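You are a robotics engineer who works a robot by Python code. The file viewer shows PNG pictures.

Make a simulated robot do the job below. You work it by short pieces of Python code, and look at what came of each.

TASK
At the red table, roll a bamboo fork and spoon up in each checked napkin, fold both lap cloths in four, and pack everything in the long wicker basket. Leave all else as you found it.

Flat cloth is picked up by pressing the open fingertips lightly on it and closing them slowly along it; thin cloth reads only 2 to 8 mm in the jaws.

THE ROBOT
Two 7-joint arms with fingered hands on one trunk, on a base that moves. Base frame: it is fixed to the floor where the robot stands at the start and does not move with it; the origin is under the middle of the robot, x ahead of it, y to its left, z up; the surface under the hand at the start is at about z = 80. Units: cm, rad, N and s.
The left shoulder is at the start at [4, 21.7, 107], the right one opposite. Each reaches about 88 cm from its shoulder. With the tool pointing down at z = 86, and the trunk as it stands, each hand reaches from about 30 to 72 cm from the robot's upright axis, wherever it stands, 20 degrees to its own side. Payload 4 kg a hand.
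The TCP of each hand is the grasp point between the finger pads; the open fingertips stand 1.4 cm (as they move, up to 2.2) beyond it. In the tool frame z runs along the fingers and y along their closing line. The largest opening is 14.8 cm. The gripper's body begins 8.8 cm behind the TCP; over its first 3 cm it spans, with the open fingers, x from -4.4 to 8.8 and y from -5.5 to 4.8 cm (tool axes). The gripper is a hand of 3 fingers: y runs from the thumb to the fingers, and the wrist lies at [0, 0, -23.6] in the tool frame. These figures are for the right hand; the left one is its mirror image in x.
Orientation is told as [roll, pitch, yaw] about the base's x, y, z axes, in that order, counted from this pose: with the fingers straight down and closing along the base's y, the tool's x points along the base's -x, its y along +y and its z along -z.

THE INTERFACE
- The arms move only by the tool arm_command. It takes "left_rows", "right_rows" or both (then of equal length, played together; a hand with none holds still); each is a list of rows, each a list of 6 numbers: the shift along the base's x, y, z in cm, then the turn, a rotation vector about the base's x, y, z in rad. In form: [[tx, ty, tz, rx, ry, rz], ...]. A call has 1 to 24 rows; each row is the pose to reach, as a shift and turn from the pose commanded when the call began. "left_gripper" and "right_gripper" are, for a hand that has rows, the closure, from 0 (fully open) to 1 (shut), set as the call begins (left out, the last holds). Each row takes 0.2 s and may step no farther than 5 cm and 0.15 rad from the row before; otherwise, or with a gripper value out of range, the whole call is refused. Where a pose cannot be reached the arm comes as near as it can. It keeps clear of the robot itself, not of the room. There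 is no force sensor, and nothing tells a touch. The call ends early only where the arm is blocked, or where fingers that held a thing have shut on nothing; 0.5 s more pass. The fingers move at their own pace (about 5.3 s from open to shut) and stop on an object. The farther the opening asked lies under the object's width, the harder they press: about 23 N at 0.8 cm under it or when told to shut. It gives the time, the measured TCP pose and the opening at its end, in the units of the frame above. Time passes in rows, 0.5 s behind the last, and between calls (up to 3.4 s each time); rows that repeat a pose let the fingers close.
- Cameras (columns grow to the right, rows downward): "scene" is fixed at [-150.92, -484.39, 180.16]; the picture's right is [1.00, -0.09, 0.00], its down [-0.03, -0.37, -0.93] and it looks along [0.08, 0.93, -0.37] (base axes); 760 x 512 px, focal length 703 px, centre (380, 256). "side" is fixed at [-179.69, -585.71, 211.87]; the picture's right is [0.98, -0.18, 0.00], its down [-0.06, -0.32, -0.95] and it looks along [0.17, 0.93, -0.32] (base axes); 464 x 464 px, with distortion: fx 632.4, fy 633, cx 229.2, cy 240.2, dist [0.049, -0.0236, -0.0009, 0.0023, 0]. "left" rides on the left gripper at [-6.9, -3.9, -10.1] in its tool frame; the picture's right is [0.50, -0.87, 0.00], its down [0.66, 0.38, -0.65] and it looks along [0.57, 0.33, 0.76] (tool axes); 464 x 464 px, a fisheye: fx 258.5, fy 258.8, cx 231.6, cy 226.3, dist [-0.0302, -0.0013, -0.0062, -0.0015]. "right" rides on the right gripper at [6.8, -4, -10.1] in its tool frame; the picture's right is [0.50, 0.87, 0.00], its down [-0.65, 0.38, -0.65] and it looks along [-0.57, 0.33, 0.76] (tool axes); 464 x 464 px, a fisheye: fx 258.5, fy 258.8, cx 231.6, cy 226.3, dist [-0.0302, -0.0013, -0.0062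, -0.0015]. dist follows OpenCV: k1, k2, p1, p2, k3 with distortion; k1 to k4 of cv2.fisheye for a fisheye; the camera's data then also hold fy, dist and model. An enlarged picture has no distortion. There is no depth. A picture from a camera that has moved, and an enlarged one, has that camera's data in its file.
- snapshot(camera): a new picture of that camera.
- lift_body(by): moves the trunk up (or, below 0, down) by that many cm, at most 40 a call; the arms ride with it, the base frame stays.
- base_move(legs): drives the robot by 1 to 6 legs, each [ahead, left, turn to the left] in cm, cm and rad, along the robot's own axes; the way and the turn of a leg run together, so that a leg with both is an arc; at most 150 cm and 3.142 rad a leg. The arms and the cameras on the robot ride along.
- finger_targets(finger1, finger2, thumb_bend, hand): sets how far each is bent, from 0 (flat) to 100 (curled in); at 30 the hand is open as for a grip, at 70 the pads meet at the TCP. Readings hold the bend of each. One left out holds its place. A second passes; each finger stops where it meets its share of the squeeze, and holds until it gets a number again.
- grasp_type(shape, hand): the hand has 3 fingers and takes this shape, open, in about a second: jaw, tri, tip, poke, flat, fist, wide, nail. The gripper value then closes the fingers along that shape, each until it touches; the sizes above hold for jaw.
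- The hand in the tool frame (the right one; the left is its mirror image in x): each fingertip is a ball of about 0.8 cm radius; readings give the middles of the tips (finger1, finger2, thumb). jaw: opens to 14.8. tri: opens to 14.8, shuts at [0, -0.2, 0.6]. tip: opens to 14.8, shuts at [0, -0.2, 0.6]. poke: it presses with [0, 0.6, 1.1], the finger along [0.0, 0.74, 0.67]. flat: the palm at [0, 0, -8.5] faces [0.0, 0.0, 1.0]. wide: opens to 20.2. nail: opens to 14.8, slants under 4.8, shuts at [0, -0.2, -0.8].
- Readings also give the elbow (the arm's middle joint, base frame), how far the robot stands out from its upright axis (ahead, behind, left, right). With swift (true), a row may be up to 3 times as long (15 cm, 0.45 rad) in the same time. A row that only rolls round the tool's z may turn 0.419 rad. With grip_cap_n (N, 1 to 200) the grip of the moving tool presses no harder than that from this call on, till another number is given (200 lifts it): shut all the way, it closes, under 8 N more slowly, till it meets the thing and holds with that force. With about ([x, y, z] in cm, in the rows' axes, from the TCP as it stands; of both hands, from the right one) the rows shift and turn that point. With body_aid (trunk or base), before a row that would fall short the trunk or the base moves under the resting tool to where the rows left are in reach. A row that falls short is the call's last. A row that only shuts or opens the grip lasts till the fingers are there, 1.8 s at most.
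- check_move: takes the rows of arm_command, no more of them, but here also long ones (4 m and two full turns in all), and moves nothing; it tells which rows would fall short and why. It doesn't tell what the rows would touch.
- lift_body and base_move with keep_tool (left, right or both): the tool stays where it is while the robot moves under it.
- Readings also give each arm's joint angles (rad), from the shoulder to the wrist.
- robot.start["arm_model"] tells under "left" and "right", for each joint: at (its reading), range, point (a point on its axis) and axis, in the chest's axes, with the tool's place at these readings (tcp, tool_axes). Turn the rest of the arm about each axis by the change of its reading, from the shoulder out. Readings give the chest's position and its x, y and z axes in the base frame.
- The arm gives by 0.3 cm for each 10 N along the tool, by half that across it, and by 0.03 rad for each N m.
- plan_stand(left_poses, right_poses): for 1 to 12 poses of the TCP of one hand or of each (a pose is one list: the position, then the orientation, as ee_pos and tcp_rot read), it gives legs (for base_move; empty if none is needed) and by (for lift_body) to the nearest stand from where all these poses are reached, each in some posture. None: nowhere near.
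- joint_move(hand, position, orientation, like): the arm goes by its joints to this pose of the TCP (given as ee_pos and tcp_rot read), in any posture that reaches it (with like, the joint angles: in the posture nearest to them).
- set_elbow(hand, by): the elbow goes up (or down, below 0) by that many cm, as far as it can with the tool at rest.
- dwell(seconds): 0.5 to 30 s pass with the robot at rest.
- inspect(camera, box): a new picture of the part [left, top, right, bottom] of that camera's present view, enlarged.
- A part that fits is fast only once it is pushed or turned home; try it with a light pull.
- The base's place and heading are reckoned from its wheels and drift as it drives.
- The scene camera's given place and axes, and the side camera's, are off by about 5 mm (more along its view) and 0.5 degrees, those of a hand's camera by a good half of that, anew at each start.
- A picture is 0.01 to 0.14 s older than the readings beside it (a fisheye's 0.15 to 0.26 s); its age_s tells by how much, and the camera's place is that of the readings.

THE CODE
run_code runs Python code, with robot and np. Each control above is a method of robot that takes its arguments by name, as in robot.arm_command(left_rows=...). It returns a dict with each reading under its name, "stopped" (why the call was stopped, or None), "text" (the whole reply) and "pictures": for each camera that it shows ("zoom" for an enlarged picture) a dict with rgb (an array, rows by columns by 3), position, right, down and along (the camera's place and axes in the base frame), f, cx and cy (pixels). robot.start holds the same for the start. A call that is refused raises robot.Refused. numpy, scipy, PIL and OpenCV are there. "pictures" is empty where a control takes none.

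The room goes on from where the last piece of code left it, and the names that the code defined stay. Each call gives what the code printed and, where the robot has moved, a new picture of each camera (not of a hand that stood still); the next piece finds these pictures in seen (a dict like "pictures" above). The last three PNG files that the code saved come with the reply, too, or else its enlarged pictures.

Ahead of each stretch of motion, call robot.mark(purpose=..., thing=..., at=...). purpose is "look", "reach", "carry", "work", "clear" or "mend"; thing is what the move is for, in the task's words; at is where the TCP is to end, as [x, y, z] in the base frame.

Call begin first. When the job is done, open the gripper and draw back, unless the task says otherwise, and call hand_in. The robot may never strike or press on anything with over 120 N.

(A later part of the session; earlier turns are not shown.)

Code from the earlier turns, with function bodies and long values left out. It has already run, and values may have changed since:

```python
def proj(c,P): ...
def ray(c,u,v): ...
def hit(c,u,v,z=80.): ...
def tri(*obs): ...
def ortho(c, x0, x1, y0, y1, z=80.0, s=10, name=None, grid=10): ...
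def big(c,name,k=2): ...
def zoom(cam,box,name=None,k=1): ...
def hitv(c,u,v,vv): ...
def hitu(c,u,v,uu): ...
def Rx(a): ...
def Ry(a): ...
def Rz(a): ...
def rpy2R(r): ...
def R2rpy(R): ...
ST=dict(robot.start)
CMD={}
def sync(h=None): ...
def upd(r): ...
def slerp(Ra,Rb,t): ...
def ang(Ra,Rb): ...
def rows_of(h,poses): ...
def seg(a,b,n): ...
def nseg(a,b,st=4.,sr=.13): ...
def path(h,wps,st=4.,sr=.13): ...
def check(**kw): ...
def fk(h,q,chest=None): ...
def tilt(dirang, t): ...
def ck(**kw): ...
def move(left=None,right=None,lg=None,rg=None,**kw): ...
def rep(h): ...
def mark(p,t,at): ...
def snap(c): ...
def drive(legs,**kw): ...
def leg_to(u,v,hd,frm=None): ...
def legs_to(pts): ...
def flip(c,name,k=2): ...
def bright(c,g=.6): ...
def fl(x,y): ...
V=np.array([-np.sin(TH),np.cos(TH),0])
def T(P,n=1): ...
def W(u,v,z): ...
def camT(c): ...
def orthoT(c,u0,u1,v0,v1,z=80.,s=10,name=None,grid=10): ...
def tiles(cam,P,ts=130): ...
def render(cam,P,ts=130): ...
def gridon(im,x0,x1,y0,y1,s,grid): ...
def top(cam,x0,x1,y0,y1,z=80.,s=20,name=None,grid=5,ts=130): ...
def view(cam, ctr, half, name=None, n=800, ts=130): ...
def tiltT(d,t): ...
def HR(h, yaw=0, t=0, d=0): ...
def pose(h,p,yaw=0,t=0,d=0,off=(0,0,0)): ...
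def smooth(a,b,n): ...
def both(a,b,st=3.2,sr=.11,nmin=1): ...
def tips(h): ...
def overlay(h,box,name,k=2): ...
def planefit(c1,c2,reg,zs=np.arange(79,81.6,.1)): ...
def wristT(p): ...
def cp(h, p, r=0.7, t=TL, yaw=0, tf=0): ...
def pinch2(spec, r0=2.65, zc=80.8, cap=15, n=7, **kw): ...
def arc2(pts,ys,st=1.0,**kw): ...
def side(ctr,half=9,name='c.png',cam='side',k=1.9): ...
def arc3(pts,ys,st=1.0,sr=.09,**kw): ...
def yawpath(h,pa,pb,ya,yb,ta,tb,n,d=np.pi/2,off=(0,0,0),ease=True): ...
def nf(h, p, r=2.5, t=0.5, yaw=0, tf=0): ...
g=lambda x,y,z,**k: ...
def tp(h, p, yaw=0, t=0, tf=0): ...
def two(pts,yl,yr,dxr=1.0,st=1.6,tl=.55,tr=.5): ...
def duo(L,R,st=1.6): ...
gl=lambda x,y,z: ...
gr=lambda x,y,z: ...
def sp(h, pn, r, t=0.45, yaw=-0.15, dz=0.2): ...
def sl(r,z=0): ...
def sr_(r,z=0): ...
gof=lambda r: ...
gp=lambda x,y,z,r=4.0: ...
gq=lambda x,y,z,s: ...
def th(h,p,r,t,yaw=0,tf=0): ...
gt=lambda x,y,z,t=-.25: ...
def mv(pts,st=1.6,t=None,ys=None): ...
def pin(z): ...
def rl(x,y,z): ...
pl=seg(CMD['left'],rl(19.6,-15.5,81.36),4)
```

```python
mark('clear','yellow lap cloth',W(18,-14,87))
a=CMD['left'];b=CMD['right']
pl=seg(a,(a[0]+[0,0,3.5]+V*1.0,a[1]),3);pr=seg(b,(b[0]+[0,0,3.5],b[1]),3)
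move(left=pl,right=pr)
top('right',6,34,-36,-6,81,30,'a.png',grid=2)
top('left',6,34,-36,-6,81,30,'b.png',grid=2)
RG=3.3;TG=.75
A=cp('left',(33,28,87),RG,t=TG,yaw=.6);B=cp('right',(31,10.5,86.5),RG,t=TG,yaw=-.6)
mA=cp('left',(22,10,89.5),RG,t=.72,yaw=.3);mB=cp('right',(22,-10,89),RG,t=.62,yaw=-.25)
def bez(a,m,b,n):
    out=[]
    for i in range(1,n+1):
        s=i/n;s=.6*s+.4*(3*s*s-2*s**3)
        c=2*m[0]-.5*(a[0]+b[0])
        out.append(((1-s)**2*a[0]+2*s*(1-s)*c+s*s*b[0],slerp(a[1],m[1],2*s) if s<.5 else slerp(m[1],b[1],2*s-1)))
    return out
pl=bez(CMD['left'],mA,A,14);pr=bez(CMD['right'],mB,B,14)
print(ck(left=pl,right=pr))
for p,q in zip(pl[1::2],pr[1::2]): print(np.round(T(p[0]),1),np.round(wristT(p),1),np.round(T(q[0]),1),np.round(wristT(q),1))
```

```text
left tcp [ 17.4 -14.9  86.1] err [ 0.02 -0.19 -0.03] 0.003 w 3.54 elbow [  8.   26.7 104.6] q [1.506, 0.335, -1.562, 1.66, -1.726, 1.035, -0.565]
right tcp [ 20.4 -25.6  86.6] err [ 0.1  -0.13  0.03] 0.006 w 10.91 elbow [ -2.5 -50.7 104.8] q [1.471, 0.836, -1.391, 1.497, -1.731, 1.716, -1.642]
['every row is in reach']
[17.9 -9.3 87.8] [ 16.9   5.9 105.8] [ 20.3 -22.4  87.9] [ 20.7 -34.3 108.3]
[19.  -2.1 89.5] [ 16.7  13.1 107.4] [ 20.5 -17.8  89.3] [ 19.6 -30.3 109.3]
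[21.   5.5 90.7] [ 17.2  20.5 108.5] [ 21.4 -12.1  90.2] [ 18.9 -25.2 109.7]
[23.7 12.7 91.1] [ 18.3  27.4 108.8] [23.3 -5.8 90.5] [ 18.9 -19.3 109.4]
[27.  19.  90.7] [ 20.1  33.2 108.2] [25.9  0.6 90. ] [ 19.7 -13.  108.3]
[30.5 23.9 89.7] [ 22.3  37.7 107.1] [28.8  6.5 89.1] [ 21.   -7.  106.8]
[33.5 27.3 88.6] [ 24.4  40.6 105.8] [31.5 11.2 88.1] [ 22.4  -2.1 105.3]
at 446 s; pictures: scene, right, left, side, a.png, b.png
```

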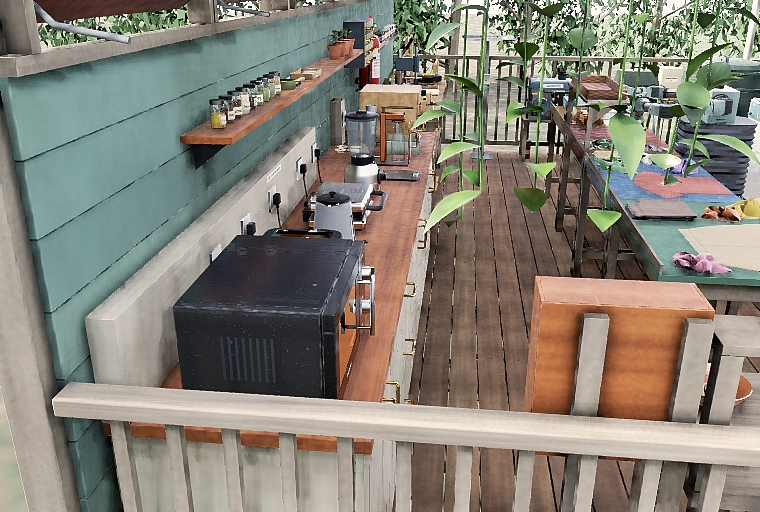

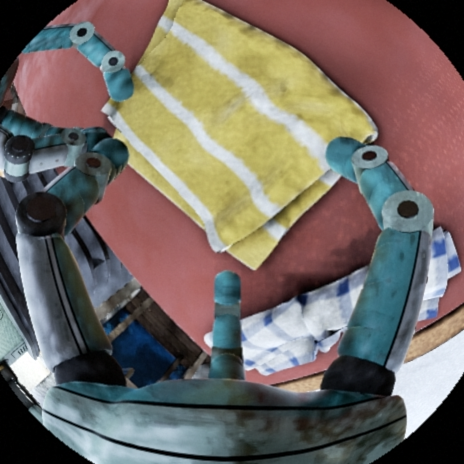

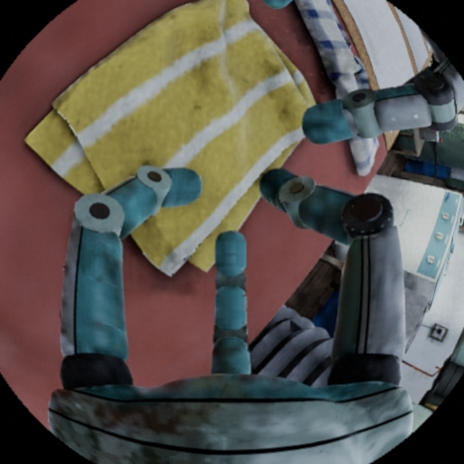

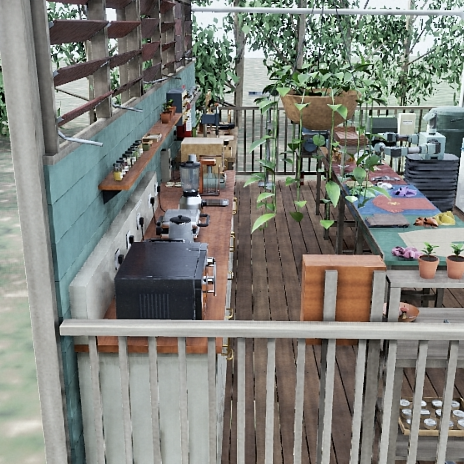

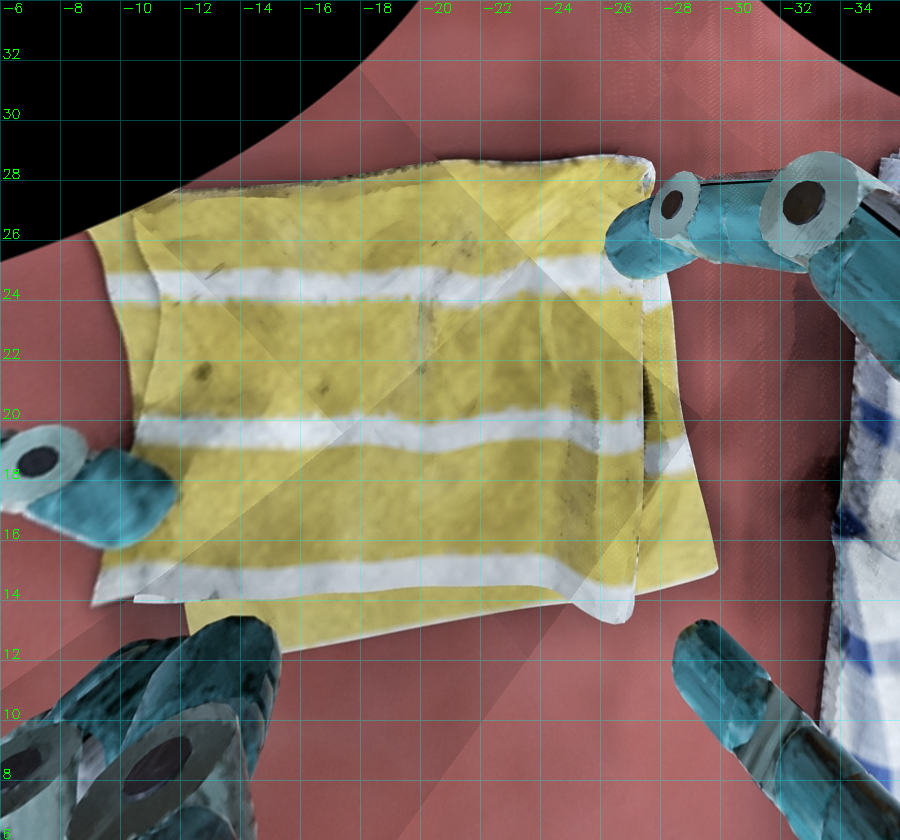

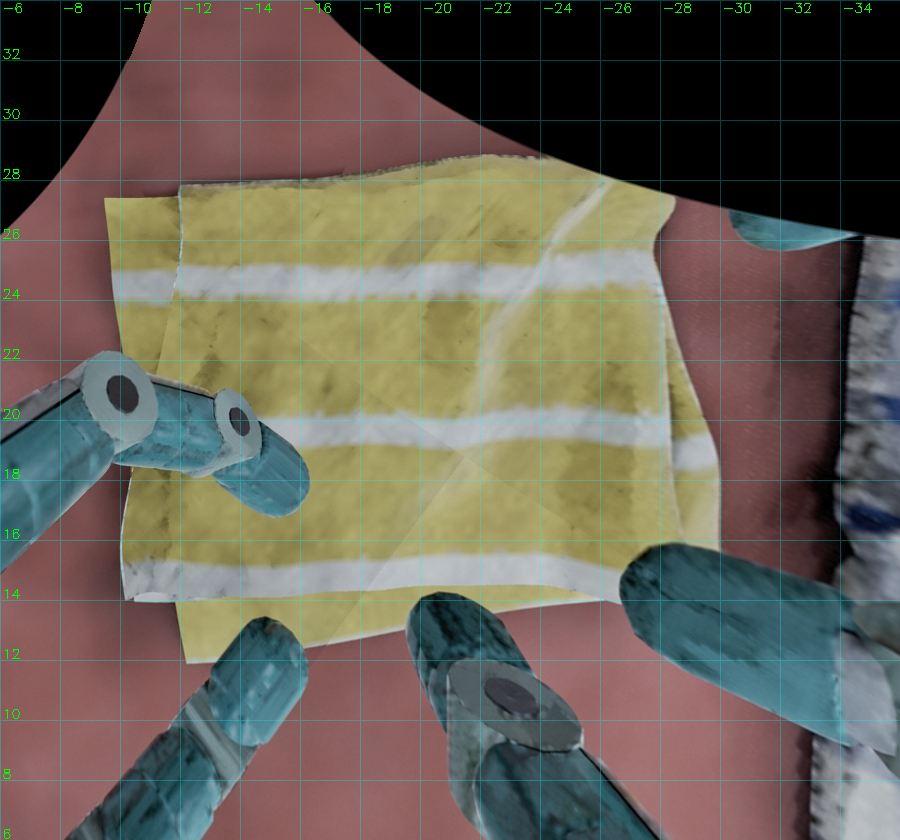

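```python
mark('reach','green lap cloth',W(36,20,82))
move(left=pl,right=pr,lg=gof(RG),rg=gof(RG))
print(np.round(tips('left'),2),np.round(tips('right'),2))
top('left',26,50,14,40,80.3,36,'a.png',grid=2)
top('right',24,48,0,26,80.3,36,'b.png',grid=2)
VL=view('left',(38,18,82),11,'c.png')
```

```text
left tcp [33.4 27.4 88.6] err [ 0.02 -0.1  -0.01] 0.004 w 5.08 elbow [ -3.3  45.8 105.4] q [1.494, 0.949, -1.461, 1.22, -1.443, 1.222, -1.155]
right tcp [31.4 11.3 88.1] err [ 0.06 -0.12  0.04] 0.005 w 5.05 elbow [  7.6 -25.5 100.9] q [1.384, 0.072, -1.29, 1.267, -2.281, 1.204, -0.164]
[[35.37 29.7  87.01]
 [30.59 26.4  87.01]
 [35.05 25.12 90.28]] [[33.37  8.99 86.52]
 [28.57 12.25 86.59]
 [32.96 13.57 89.87]]
at 450 s; pictures: scene, right, left, side, a.png, b.png, c.png
```

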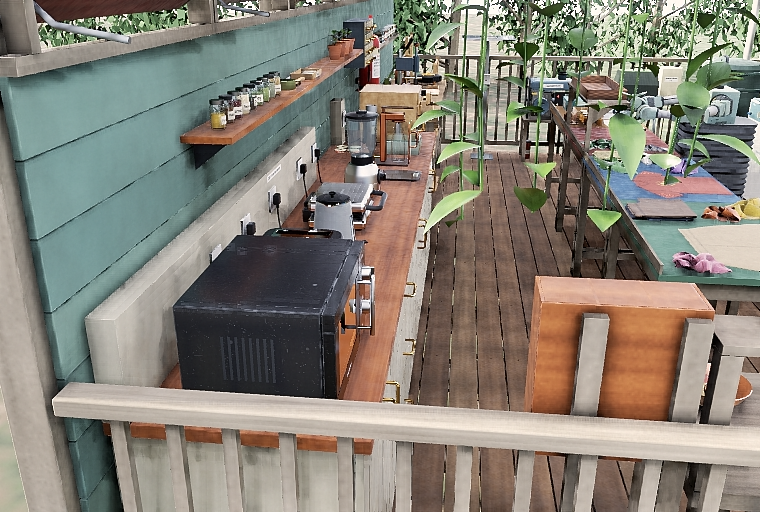

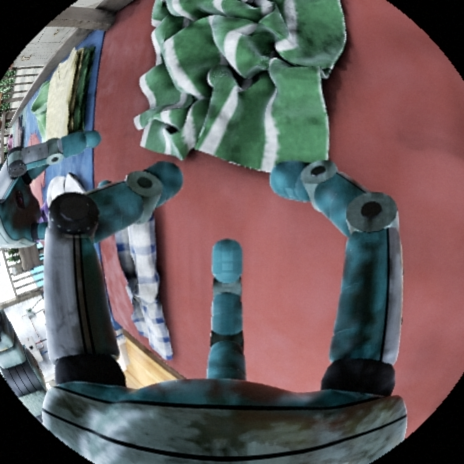

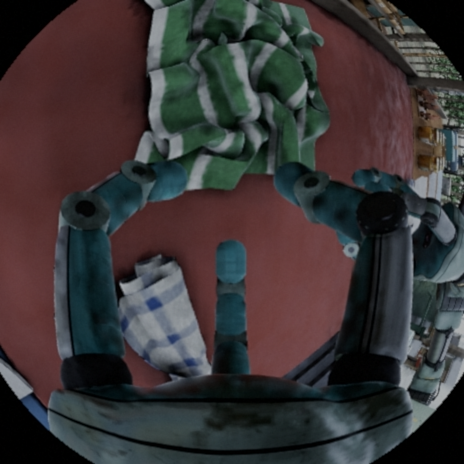

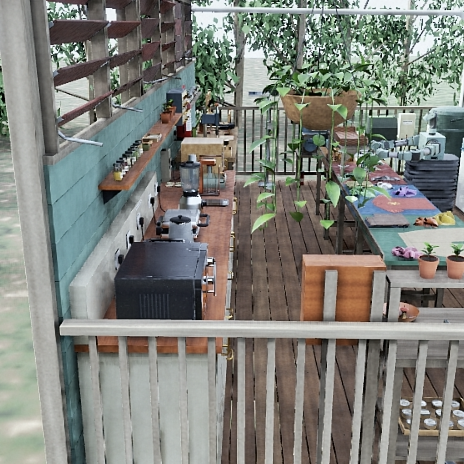

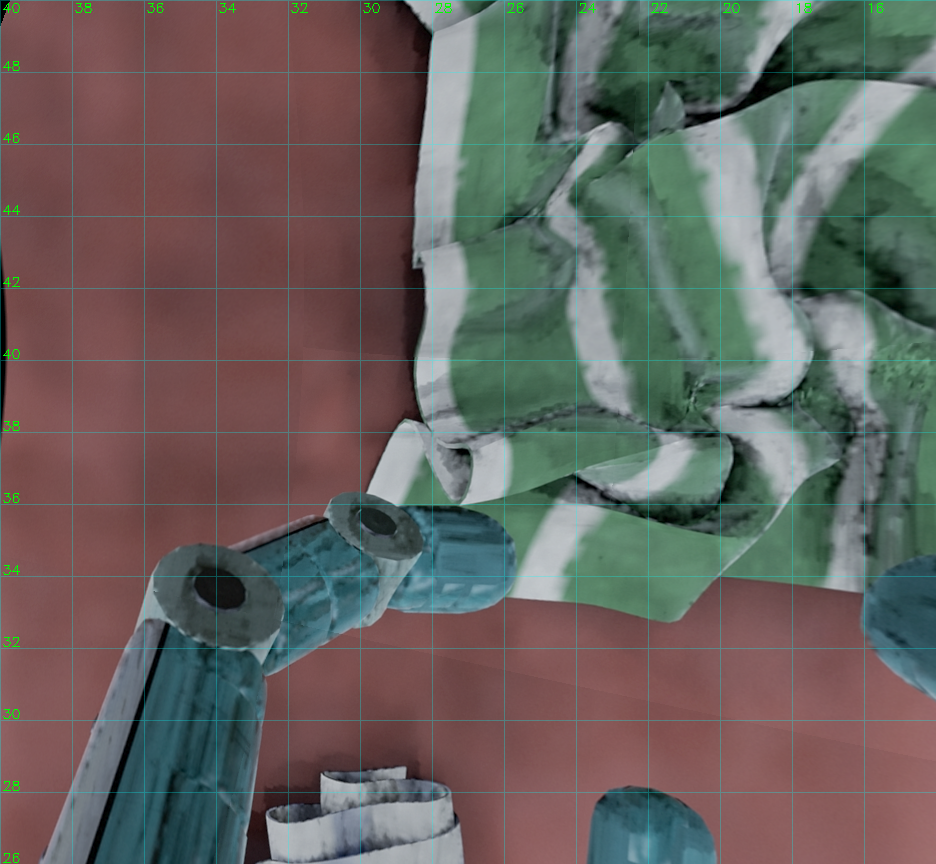

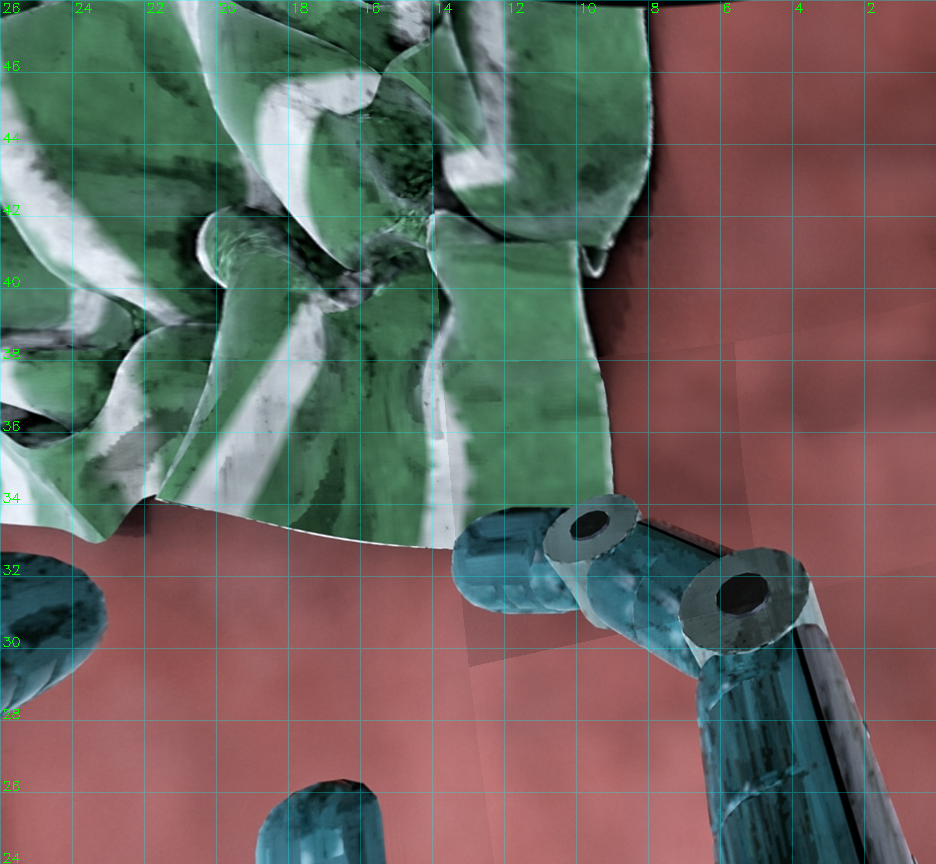

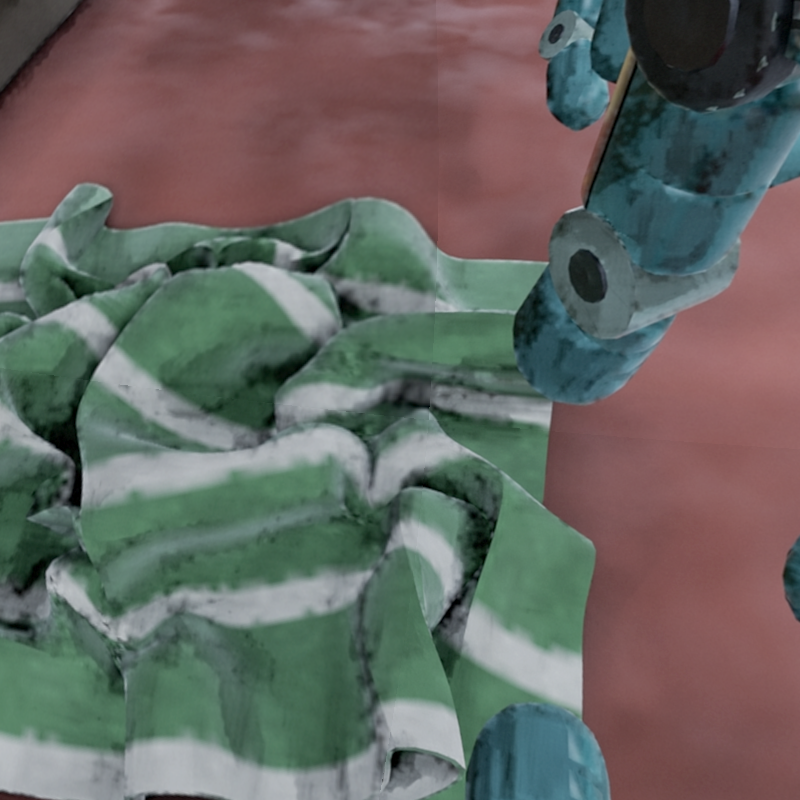

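```python
RL=4.0
gl=lambda x,y,z,yaw=.6,t=.5,tf=.25,r=RL: nf('left',(x,y,z),r,t,yaw,tf)
kR=dict(t=.75,yaw=-.35);RR=3.1;CR=(36.1,11.5)
pl=smooth(CMD['left'],gl(35.0,29.3,83.6),6)
pr=smooth(CMD['right'],cp('right',(CR[0]-.6,CR[1]-.2,82.8),RR,**kR),6)
for p,q in zip(pl,pr): print(np.round(wristT(p),1),np.round(wristT(q),1))
print(ck(left=pl,right=pr))
move(left=pl,right=pr,lg=gof(RL),rg=gof(RR))
print(np.round(tips('left'),2),np.round(tips('right'),2))
top('left',26,46,20,38,80.3,45,'a.png',grid=2)
top('right',28,46,2,22,80.3,45,'b.png',grid=2)
side((32,22,98),16,'c.png')
```

```text
[ 24.8  40.1 106. ] [ 23.3  -2.3 104.9]
[ 25.3  39.4 106.1] [ 24.6  -2.5 104.2]
[ 26.   38.5 106.2] [ 26.2  -2.7 103.4]
[ 26.7  37.6 106.2] [ 27.9  -2.9 102.7]
[ 27.3  36.8 106.1] [ 29.3  -3.1 102. ]
[ 27.7  36.2 106. ] [ 30.2  -3.1 101.6]
['every row is in reach']
left tcp [38.3 29.9 85.9] err [-0.01 -0.16  0.03] 0.005 w 6.4 elbow [  0.2  42.3 106.9] q [1.578, 0.815, -1.611, 1.115, -1.733, 1.178, -1.079]
right tcp [35.7 12.1 84.3] err [ 0.06 -0.11  0.04] 0.004 w 4.51 elbow [  7.1 -19.1 100.8] q [1.374, -0.105, -1.211, 0.681, -1.908, 1.182, -0.937]
[[40.52 33.27 85.34]
 [35.04 29.43 83.72]
 [40.11 26.62 87.34]] [[38.01 10.48 82.86]
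 [32.85 12.34 82.93]
 [36.63 14.58 85.96]]
at 452 s; pictures: scene, right, left, side, a.png, b.png, c.png
```

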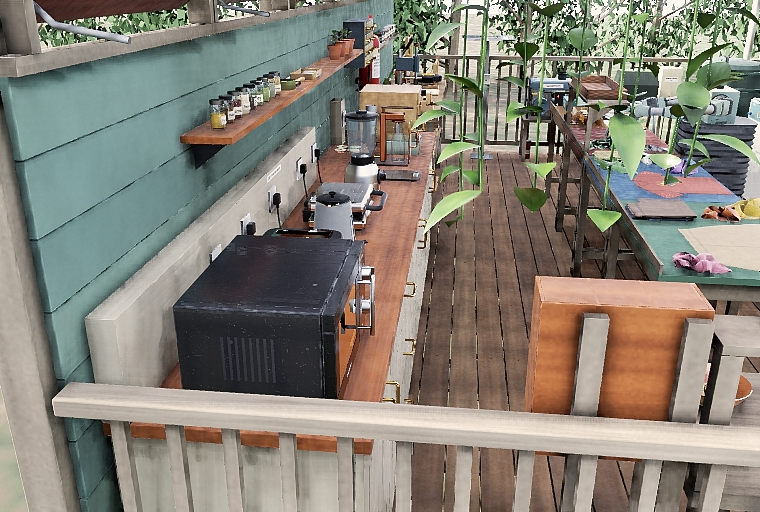

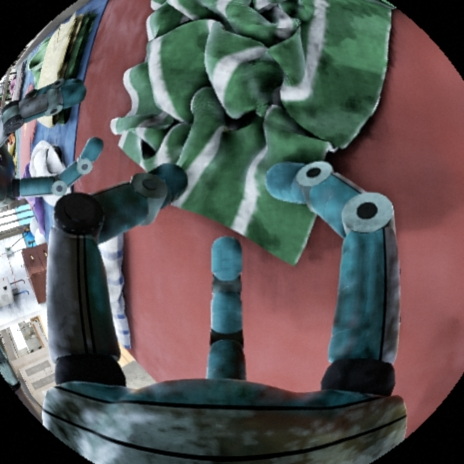

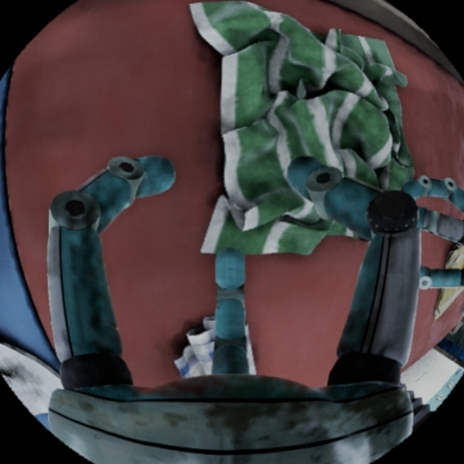

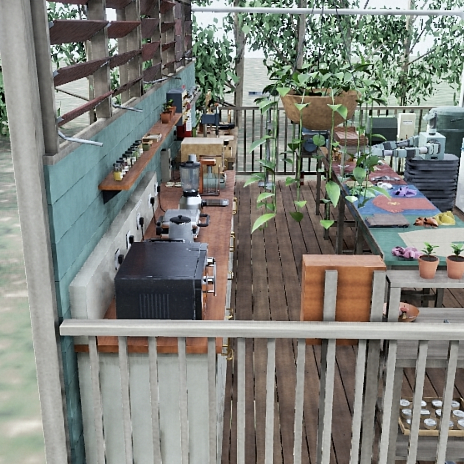

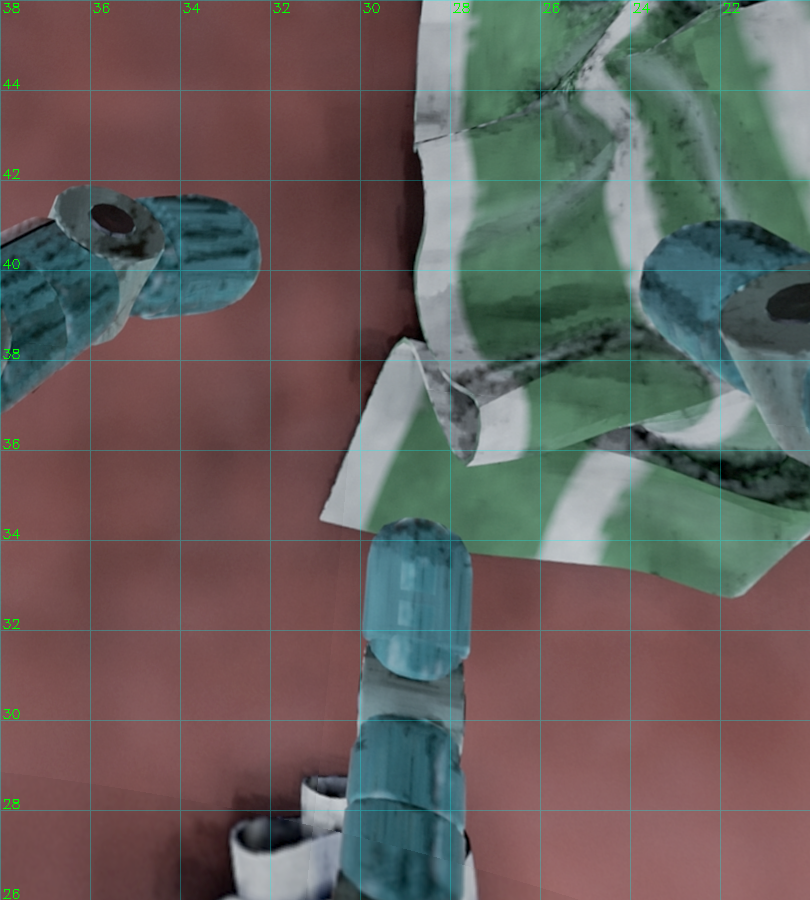

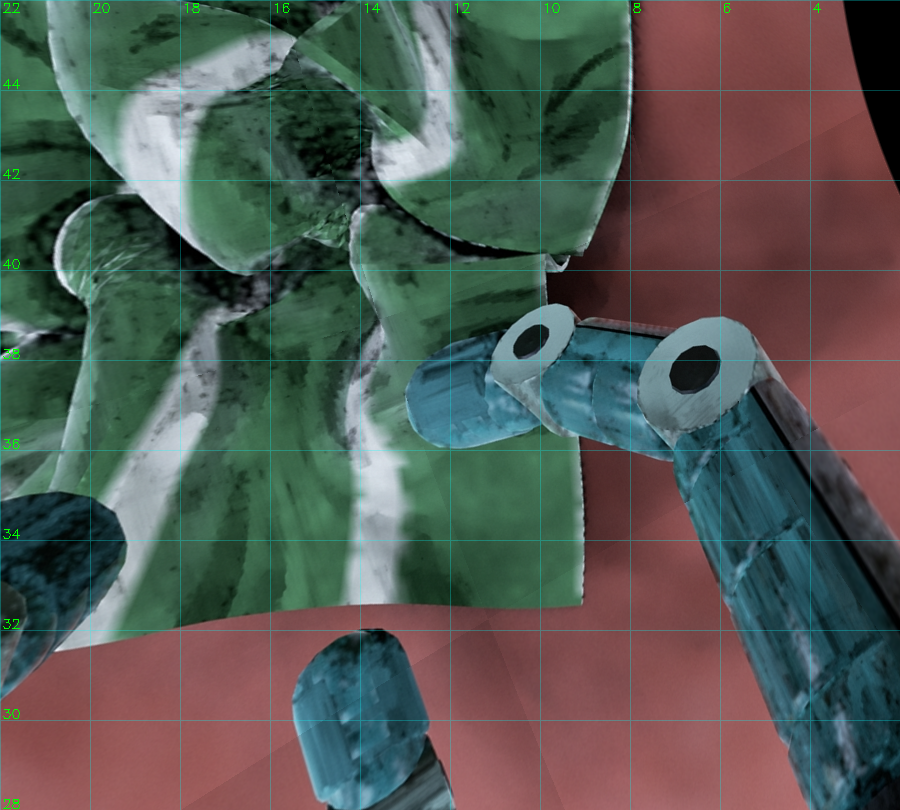

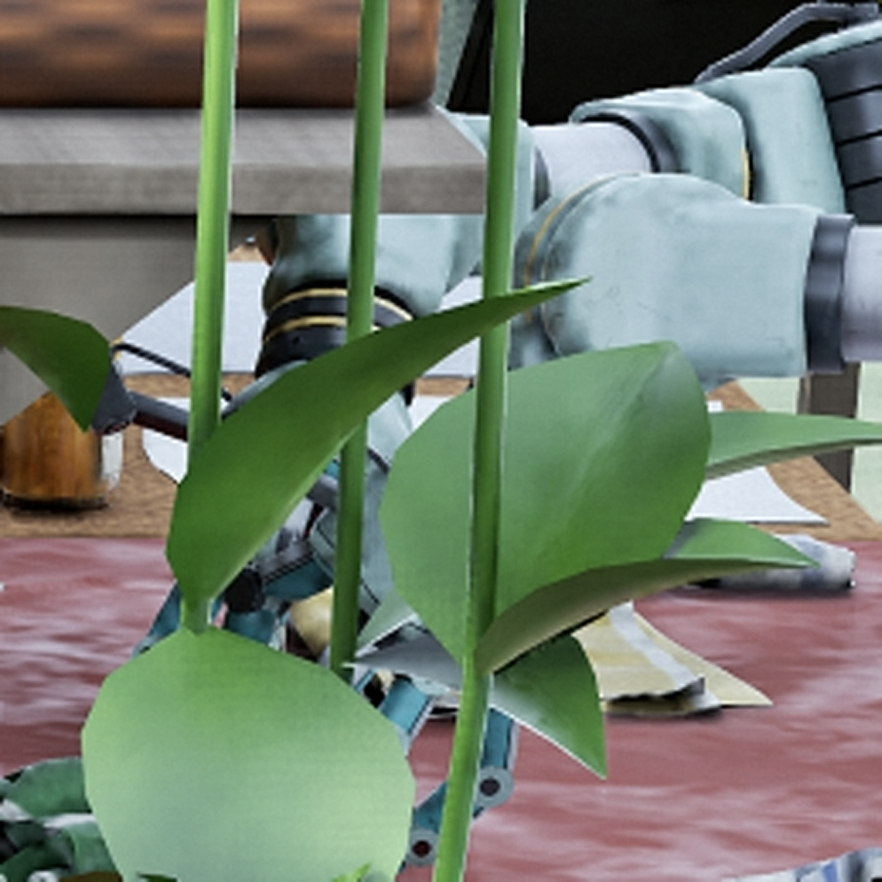

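```python
import inspect as _i
rep('left');rep('right')
```

```text
left tcp [38.3 29.9 85.9] err [-0.01 -0.16  0.03] 0.005 w 6.4 elbow [  0.2  42.3 106.9] q [1.578, 0.815, -1.611, 1.115, -1.733, 1.178, -1.079]
right tcp [35.7 12.1 84.3] err [ 0.06 -0.11  0.04] 0.004 w 4.51 elbow [  7.1 -19.1 100.8] q [1.374, -0.105, -1.211, 0.681, -1.908, 1.182, -0.937]
at 452 s; pictures: none, as the robot has not moved
```

```python
print(tips('left'),tips('right'))
top('left',20,58,0,42,z=80.3,s=22,name='a.png')
top('right',20,58,-5,37,z=80.3,s=22,name='b.png')
side((35,20,84),22,'c.png',cam='scene')
```

```text
[[40.52 33.27 85.34]
 [35.04 29.43 83.72]
 [40.11 26.62 87.34]] [[38.01 10.48 82.86]
 [32.85 12.34 82.93]
 [36.63 14.58 85.96]]
at 452 s; pictures: a.png, b.png, c.png
```

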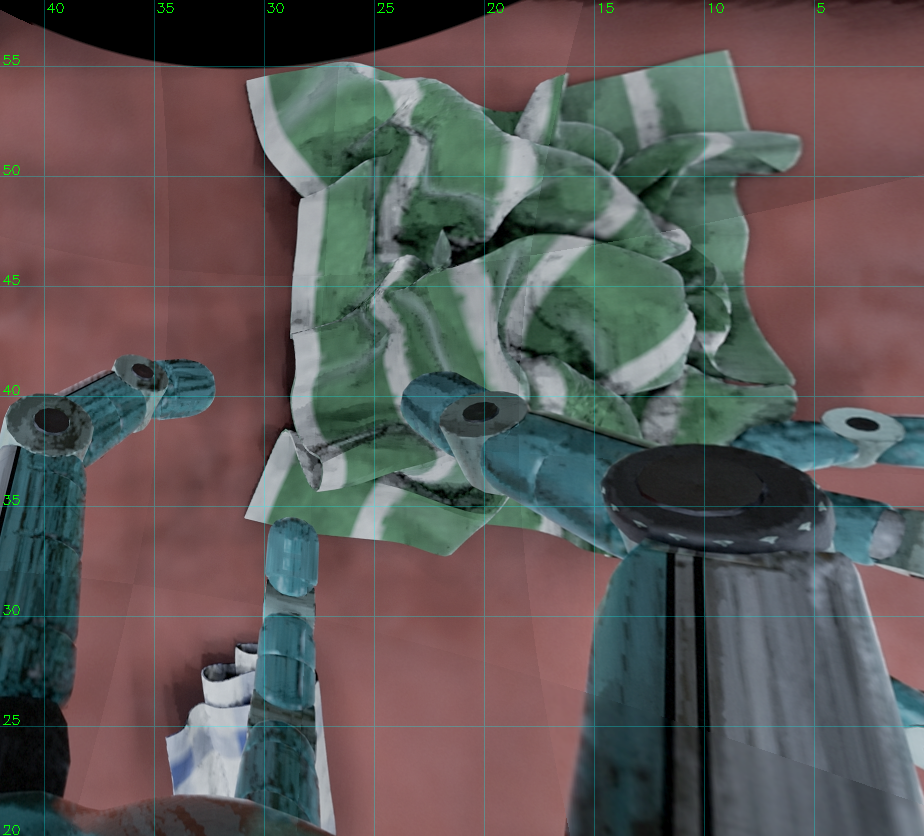

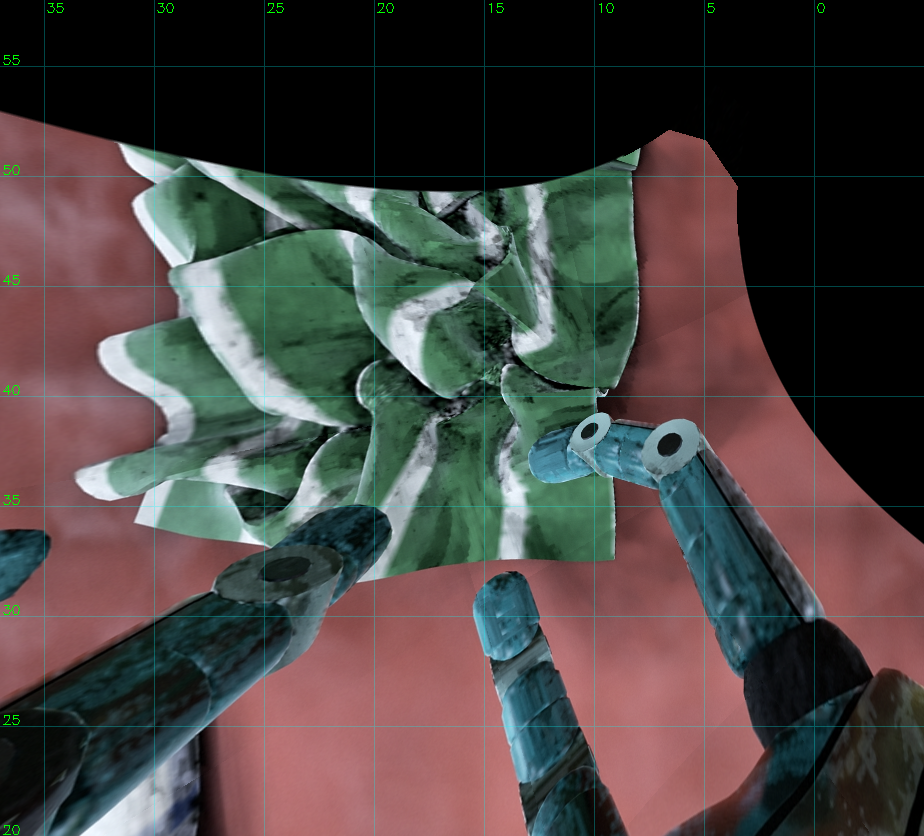

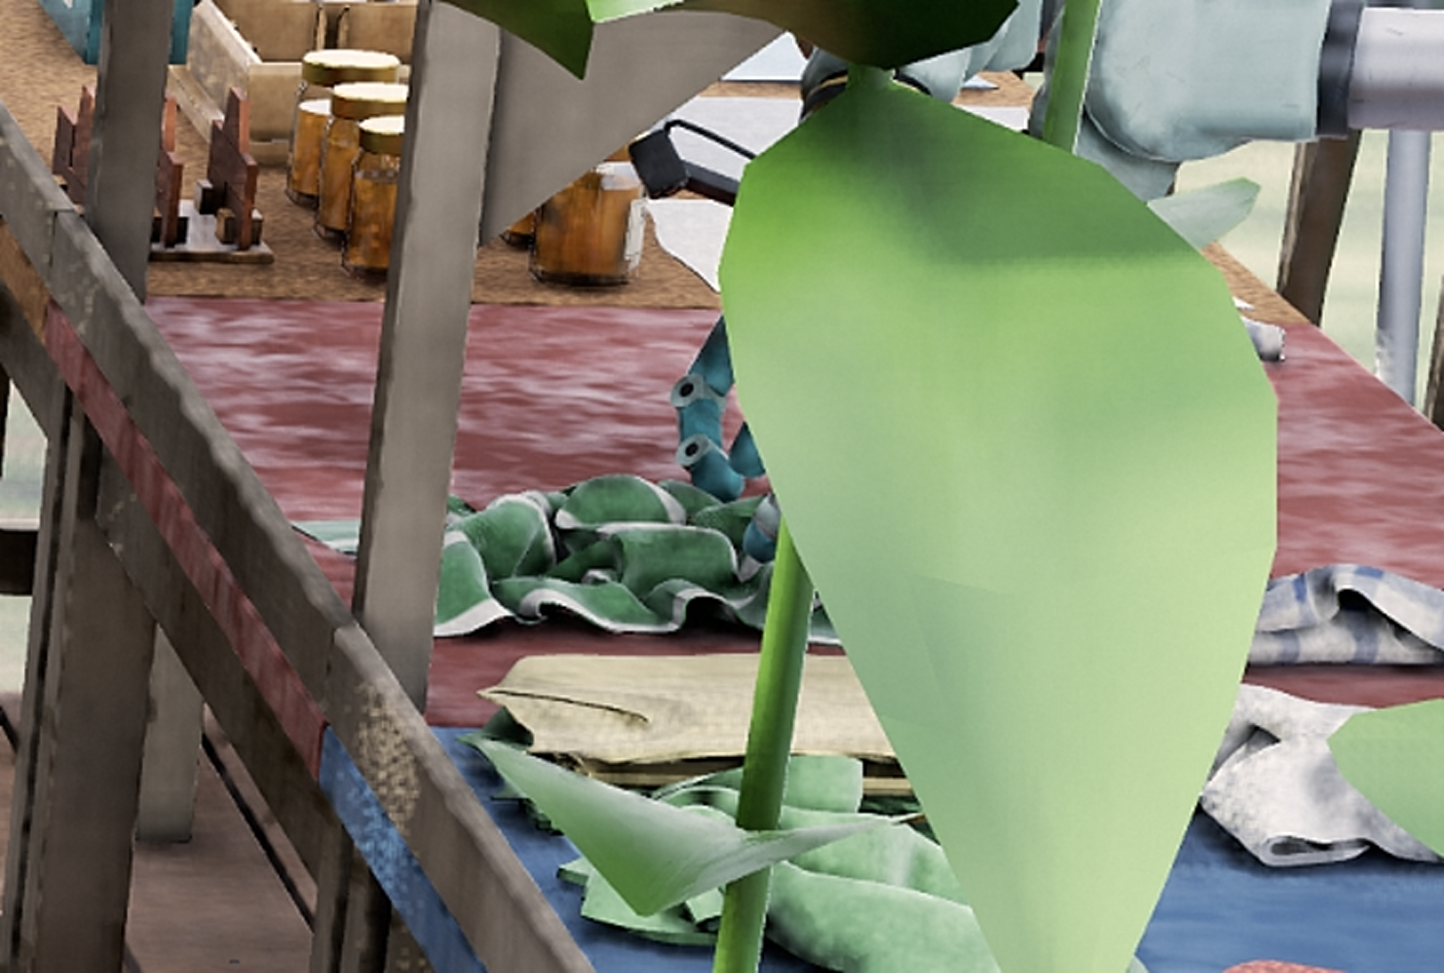

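```python
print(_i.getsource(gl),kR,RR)
CR=(35.8,11.4);zc=80.78
a=cp('right',(*CR,zc),RR,**kR)
b=gl(35.2,29.5,80.72)
mark('reach','green lap cloth',a[0])
Rr=seg(CMD['right'],(a[0]+[0,0,.8],a[1]),1)+seg((a[0]+[0,0,.8],a[1]),a,2)
Ll=seg(CMD['left'],(b[0]+[0,0,.9],b[1]),1)+seg((b[0]+[0,0,.9],b[1]),b,2)
move(left=Ll,right=Rr)
print(tips('left'),tips('right'))
n=9
cl=[cp('right',(*CR,zc),RR+(.7-RR)*s,**kR) for s in np.arange(1,n+1)/n];cl+=[cl[-1]]*2
move(right=cl,rg=1,grip_cap_n=15)
t_=tips('right');print(t_,np.linalg.norm(t_[0]-t_[1]))
view('right',(35.8,11.4,81),7,'a.png');view('left',(35.2,29.5,81),7,'b.png');
```

```text
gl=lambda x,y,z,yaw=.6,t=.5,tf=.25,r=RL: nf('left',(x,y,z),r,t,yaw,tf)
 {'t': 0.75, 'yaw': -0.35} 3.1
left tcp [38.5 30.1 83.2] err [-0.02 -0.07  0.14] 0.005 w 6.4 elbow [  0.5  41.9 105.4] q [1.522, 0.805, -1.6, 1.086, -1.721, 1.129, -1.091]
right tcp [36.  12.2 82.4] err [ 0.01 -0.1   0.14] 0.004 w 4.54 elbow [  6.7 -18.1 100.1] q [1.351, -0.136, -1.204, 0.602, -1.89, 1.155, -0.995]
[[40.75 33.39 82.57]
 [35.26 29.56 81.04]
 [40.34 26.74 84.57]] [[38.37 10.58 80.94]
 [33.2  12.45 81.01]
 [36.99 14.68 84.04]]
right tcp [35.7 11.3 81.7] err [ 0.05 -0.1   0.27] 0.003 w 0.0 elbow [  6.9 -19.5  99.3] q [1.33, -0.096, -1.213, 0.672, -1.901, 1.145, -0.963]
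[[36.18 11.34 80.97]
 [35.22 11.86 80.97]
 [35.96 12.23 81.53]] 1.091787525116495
at 456 s; pictures: scene, right, left, side, a.png, b.png
```

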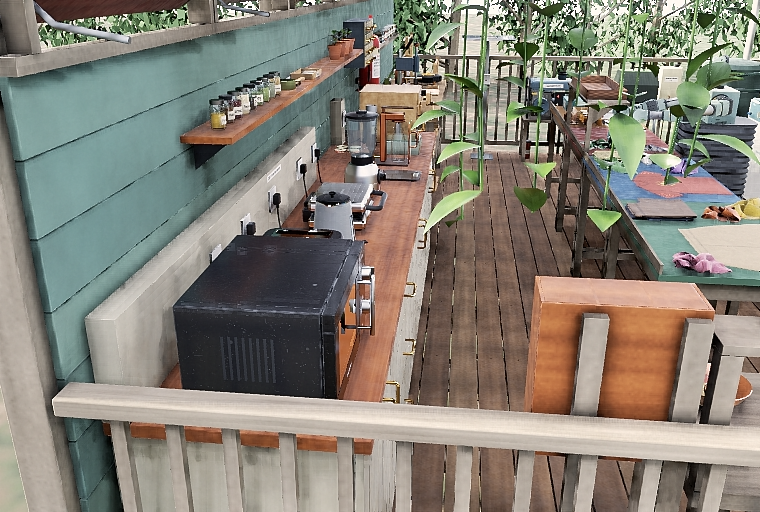

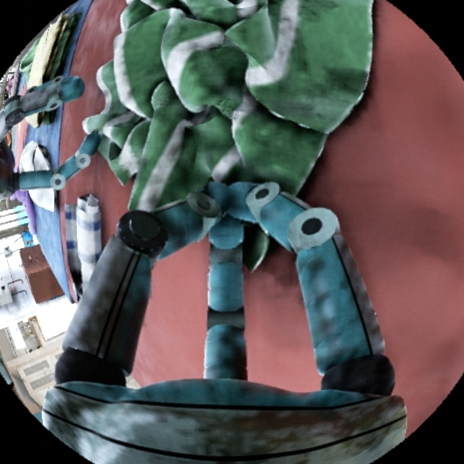

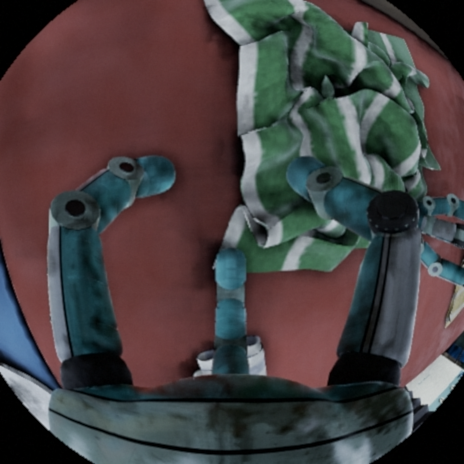

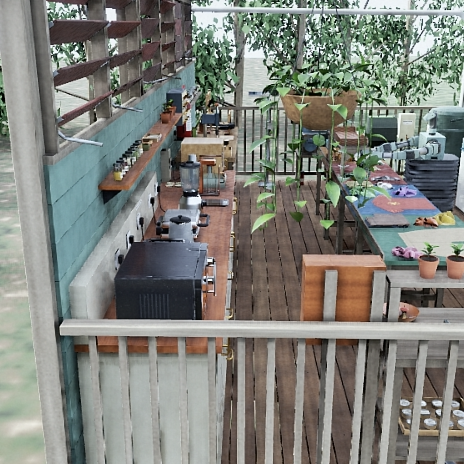

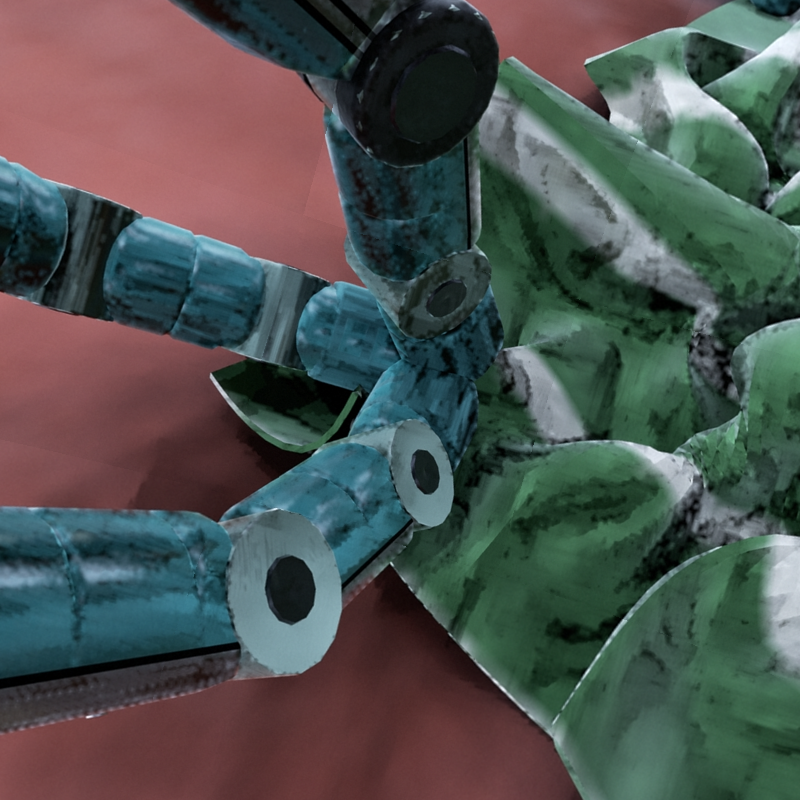

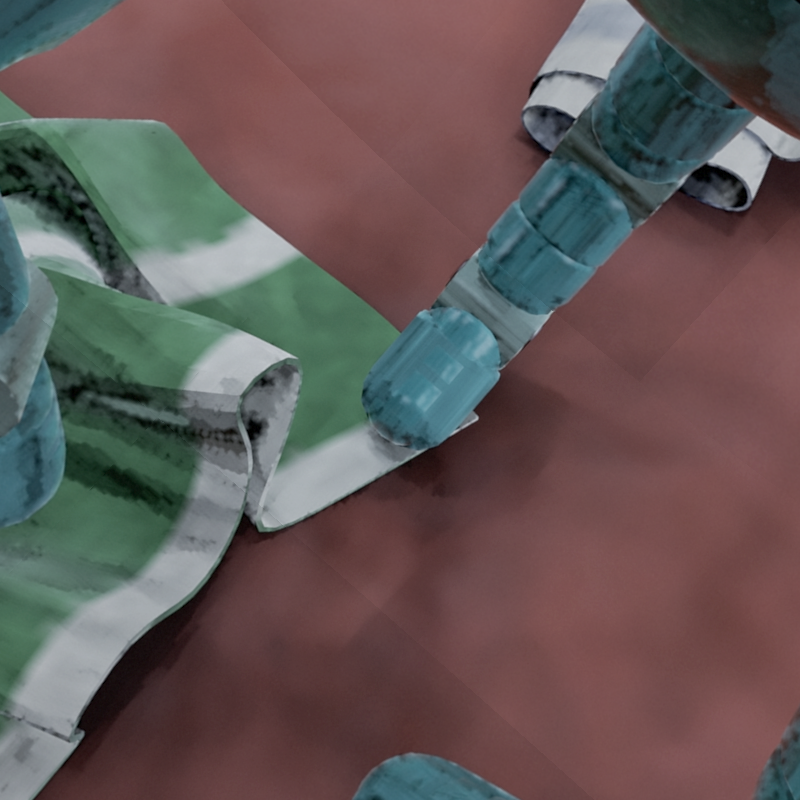

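```python
print(ST['right_fingertips'],[ (k,v) for k,v in ST.items() if k.startswith('right') and 'bend' in k])
print(ST['text'][:1500])
view('right',(35.8,11.4,81),3.5,'a.png');view('left',(35.8,11.4,81),6,'b.png');top('right',25,45,2,24,z=80.3,s=36,name='c.png');
```

```text
[[0.48, 0.39, 0.67], [-0.6, 0.28, 0.78], [-0.04, -0.55, 0.78]] [('right_bend', [70.0, 70.0, 70.0])]
clock: 455.5
left_ee_pos: [27.97, -60.11, 83.22]
left_tcp_rot: [-0.499, -0.246, -2.763]
left_width: 6.4
left_shape: jaw
left_bend: [53.0, 53.0, 53.0]
left_fingertips: [[-3.48, 2.02, 0.59], [3.41, 1.96, 0.55], [-0.01, -4.01, 0.53]]
left_joint angles: [1.522, 0.803, -1.6, 1.082, -1.721, 1.131, -1.094]
left_elbow: [62.5, -80.0, 105.4]
right_ee_pos: [34.84, -42.47, 81.73]
right_tcp_rot: [-0.749, -0.003, -0.572]
right_width: 0.0
right_shape: jaw
right_bend: [70.0, 70.0, 70.0]
right_fingertips: [[0.48, 0.39, 0.67], [-0.6, 0.28, 0.78], [-0.04, -0.55, 0.78]]
right_joint angles: [1.33, -0.096, -1.213, 0.672, -1.901, 1.145, -0.963]
right_elbow: [69.69, -18.7, 99.3]
right joints allow a turn about the tool's z of: [4.189, -1.92]
trunk travel left (down, up): [-23.9, 26.7]
robot x, y, heading: [103.97, -42.84, 2.899]
stands out: [75.0, 28.0, 52.0, 28.0]
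chest position: [103.91, -43.11, 106.89]
chest axes: [[-0.9706, 0.2407, -0.0019], [-0.2407, -0.9706, -0.0007], [-0.002, -0.0002, 1.0]]
at 456 s; pictures: a.png, b.png, c.png
```

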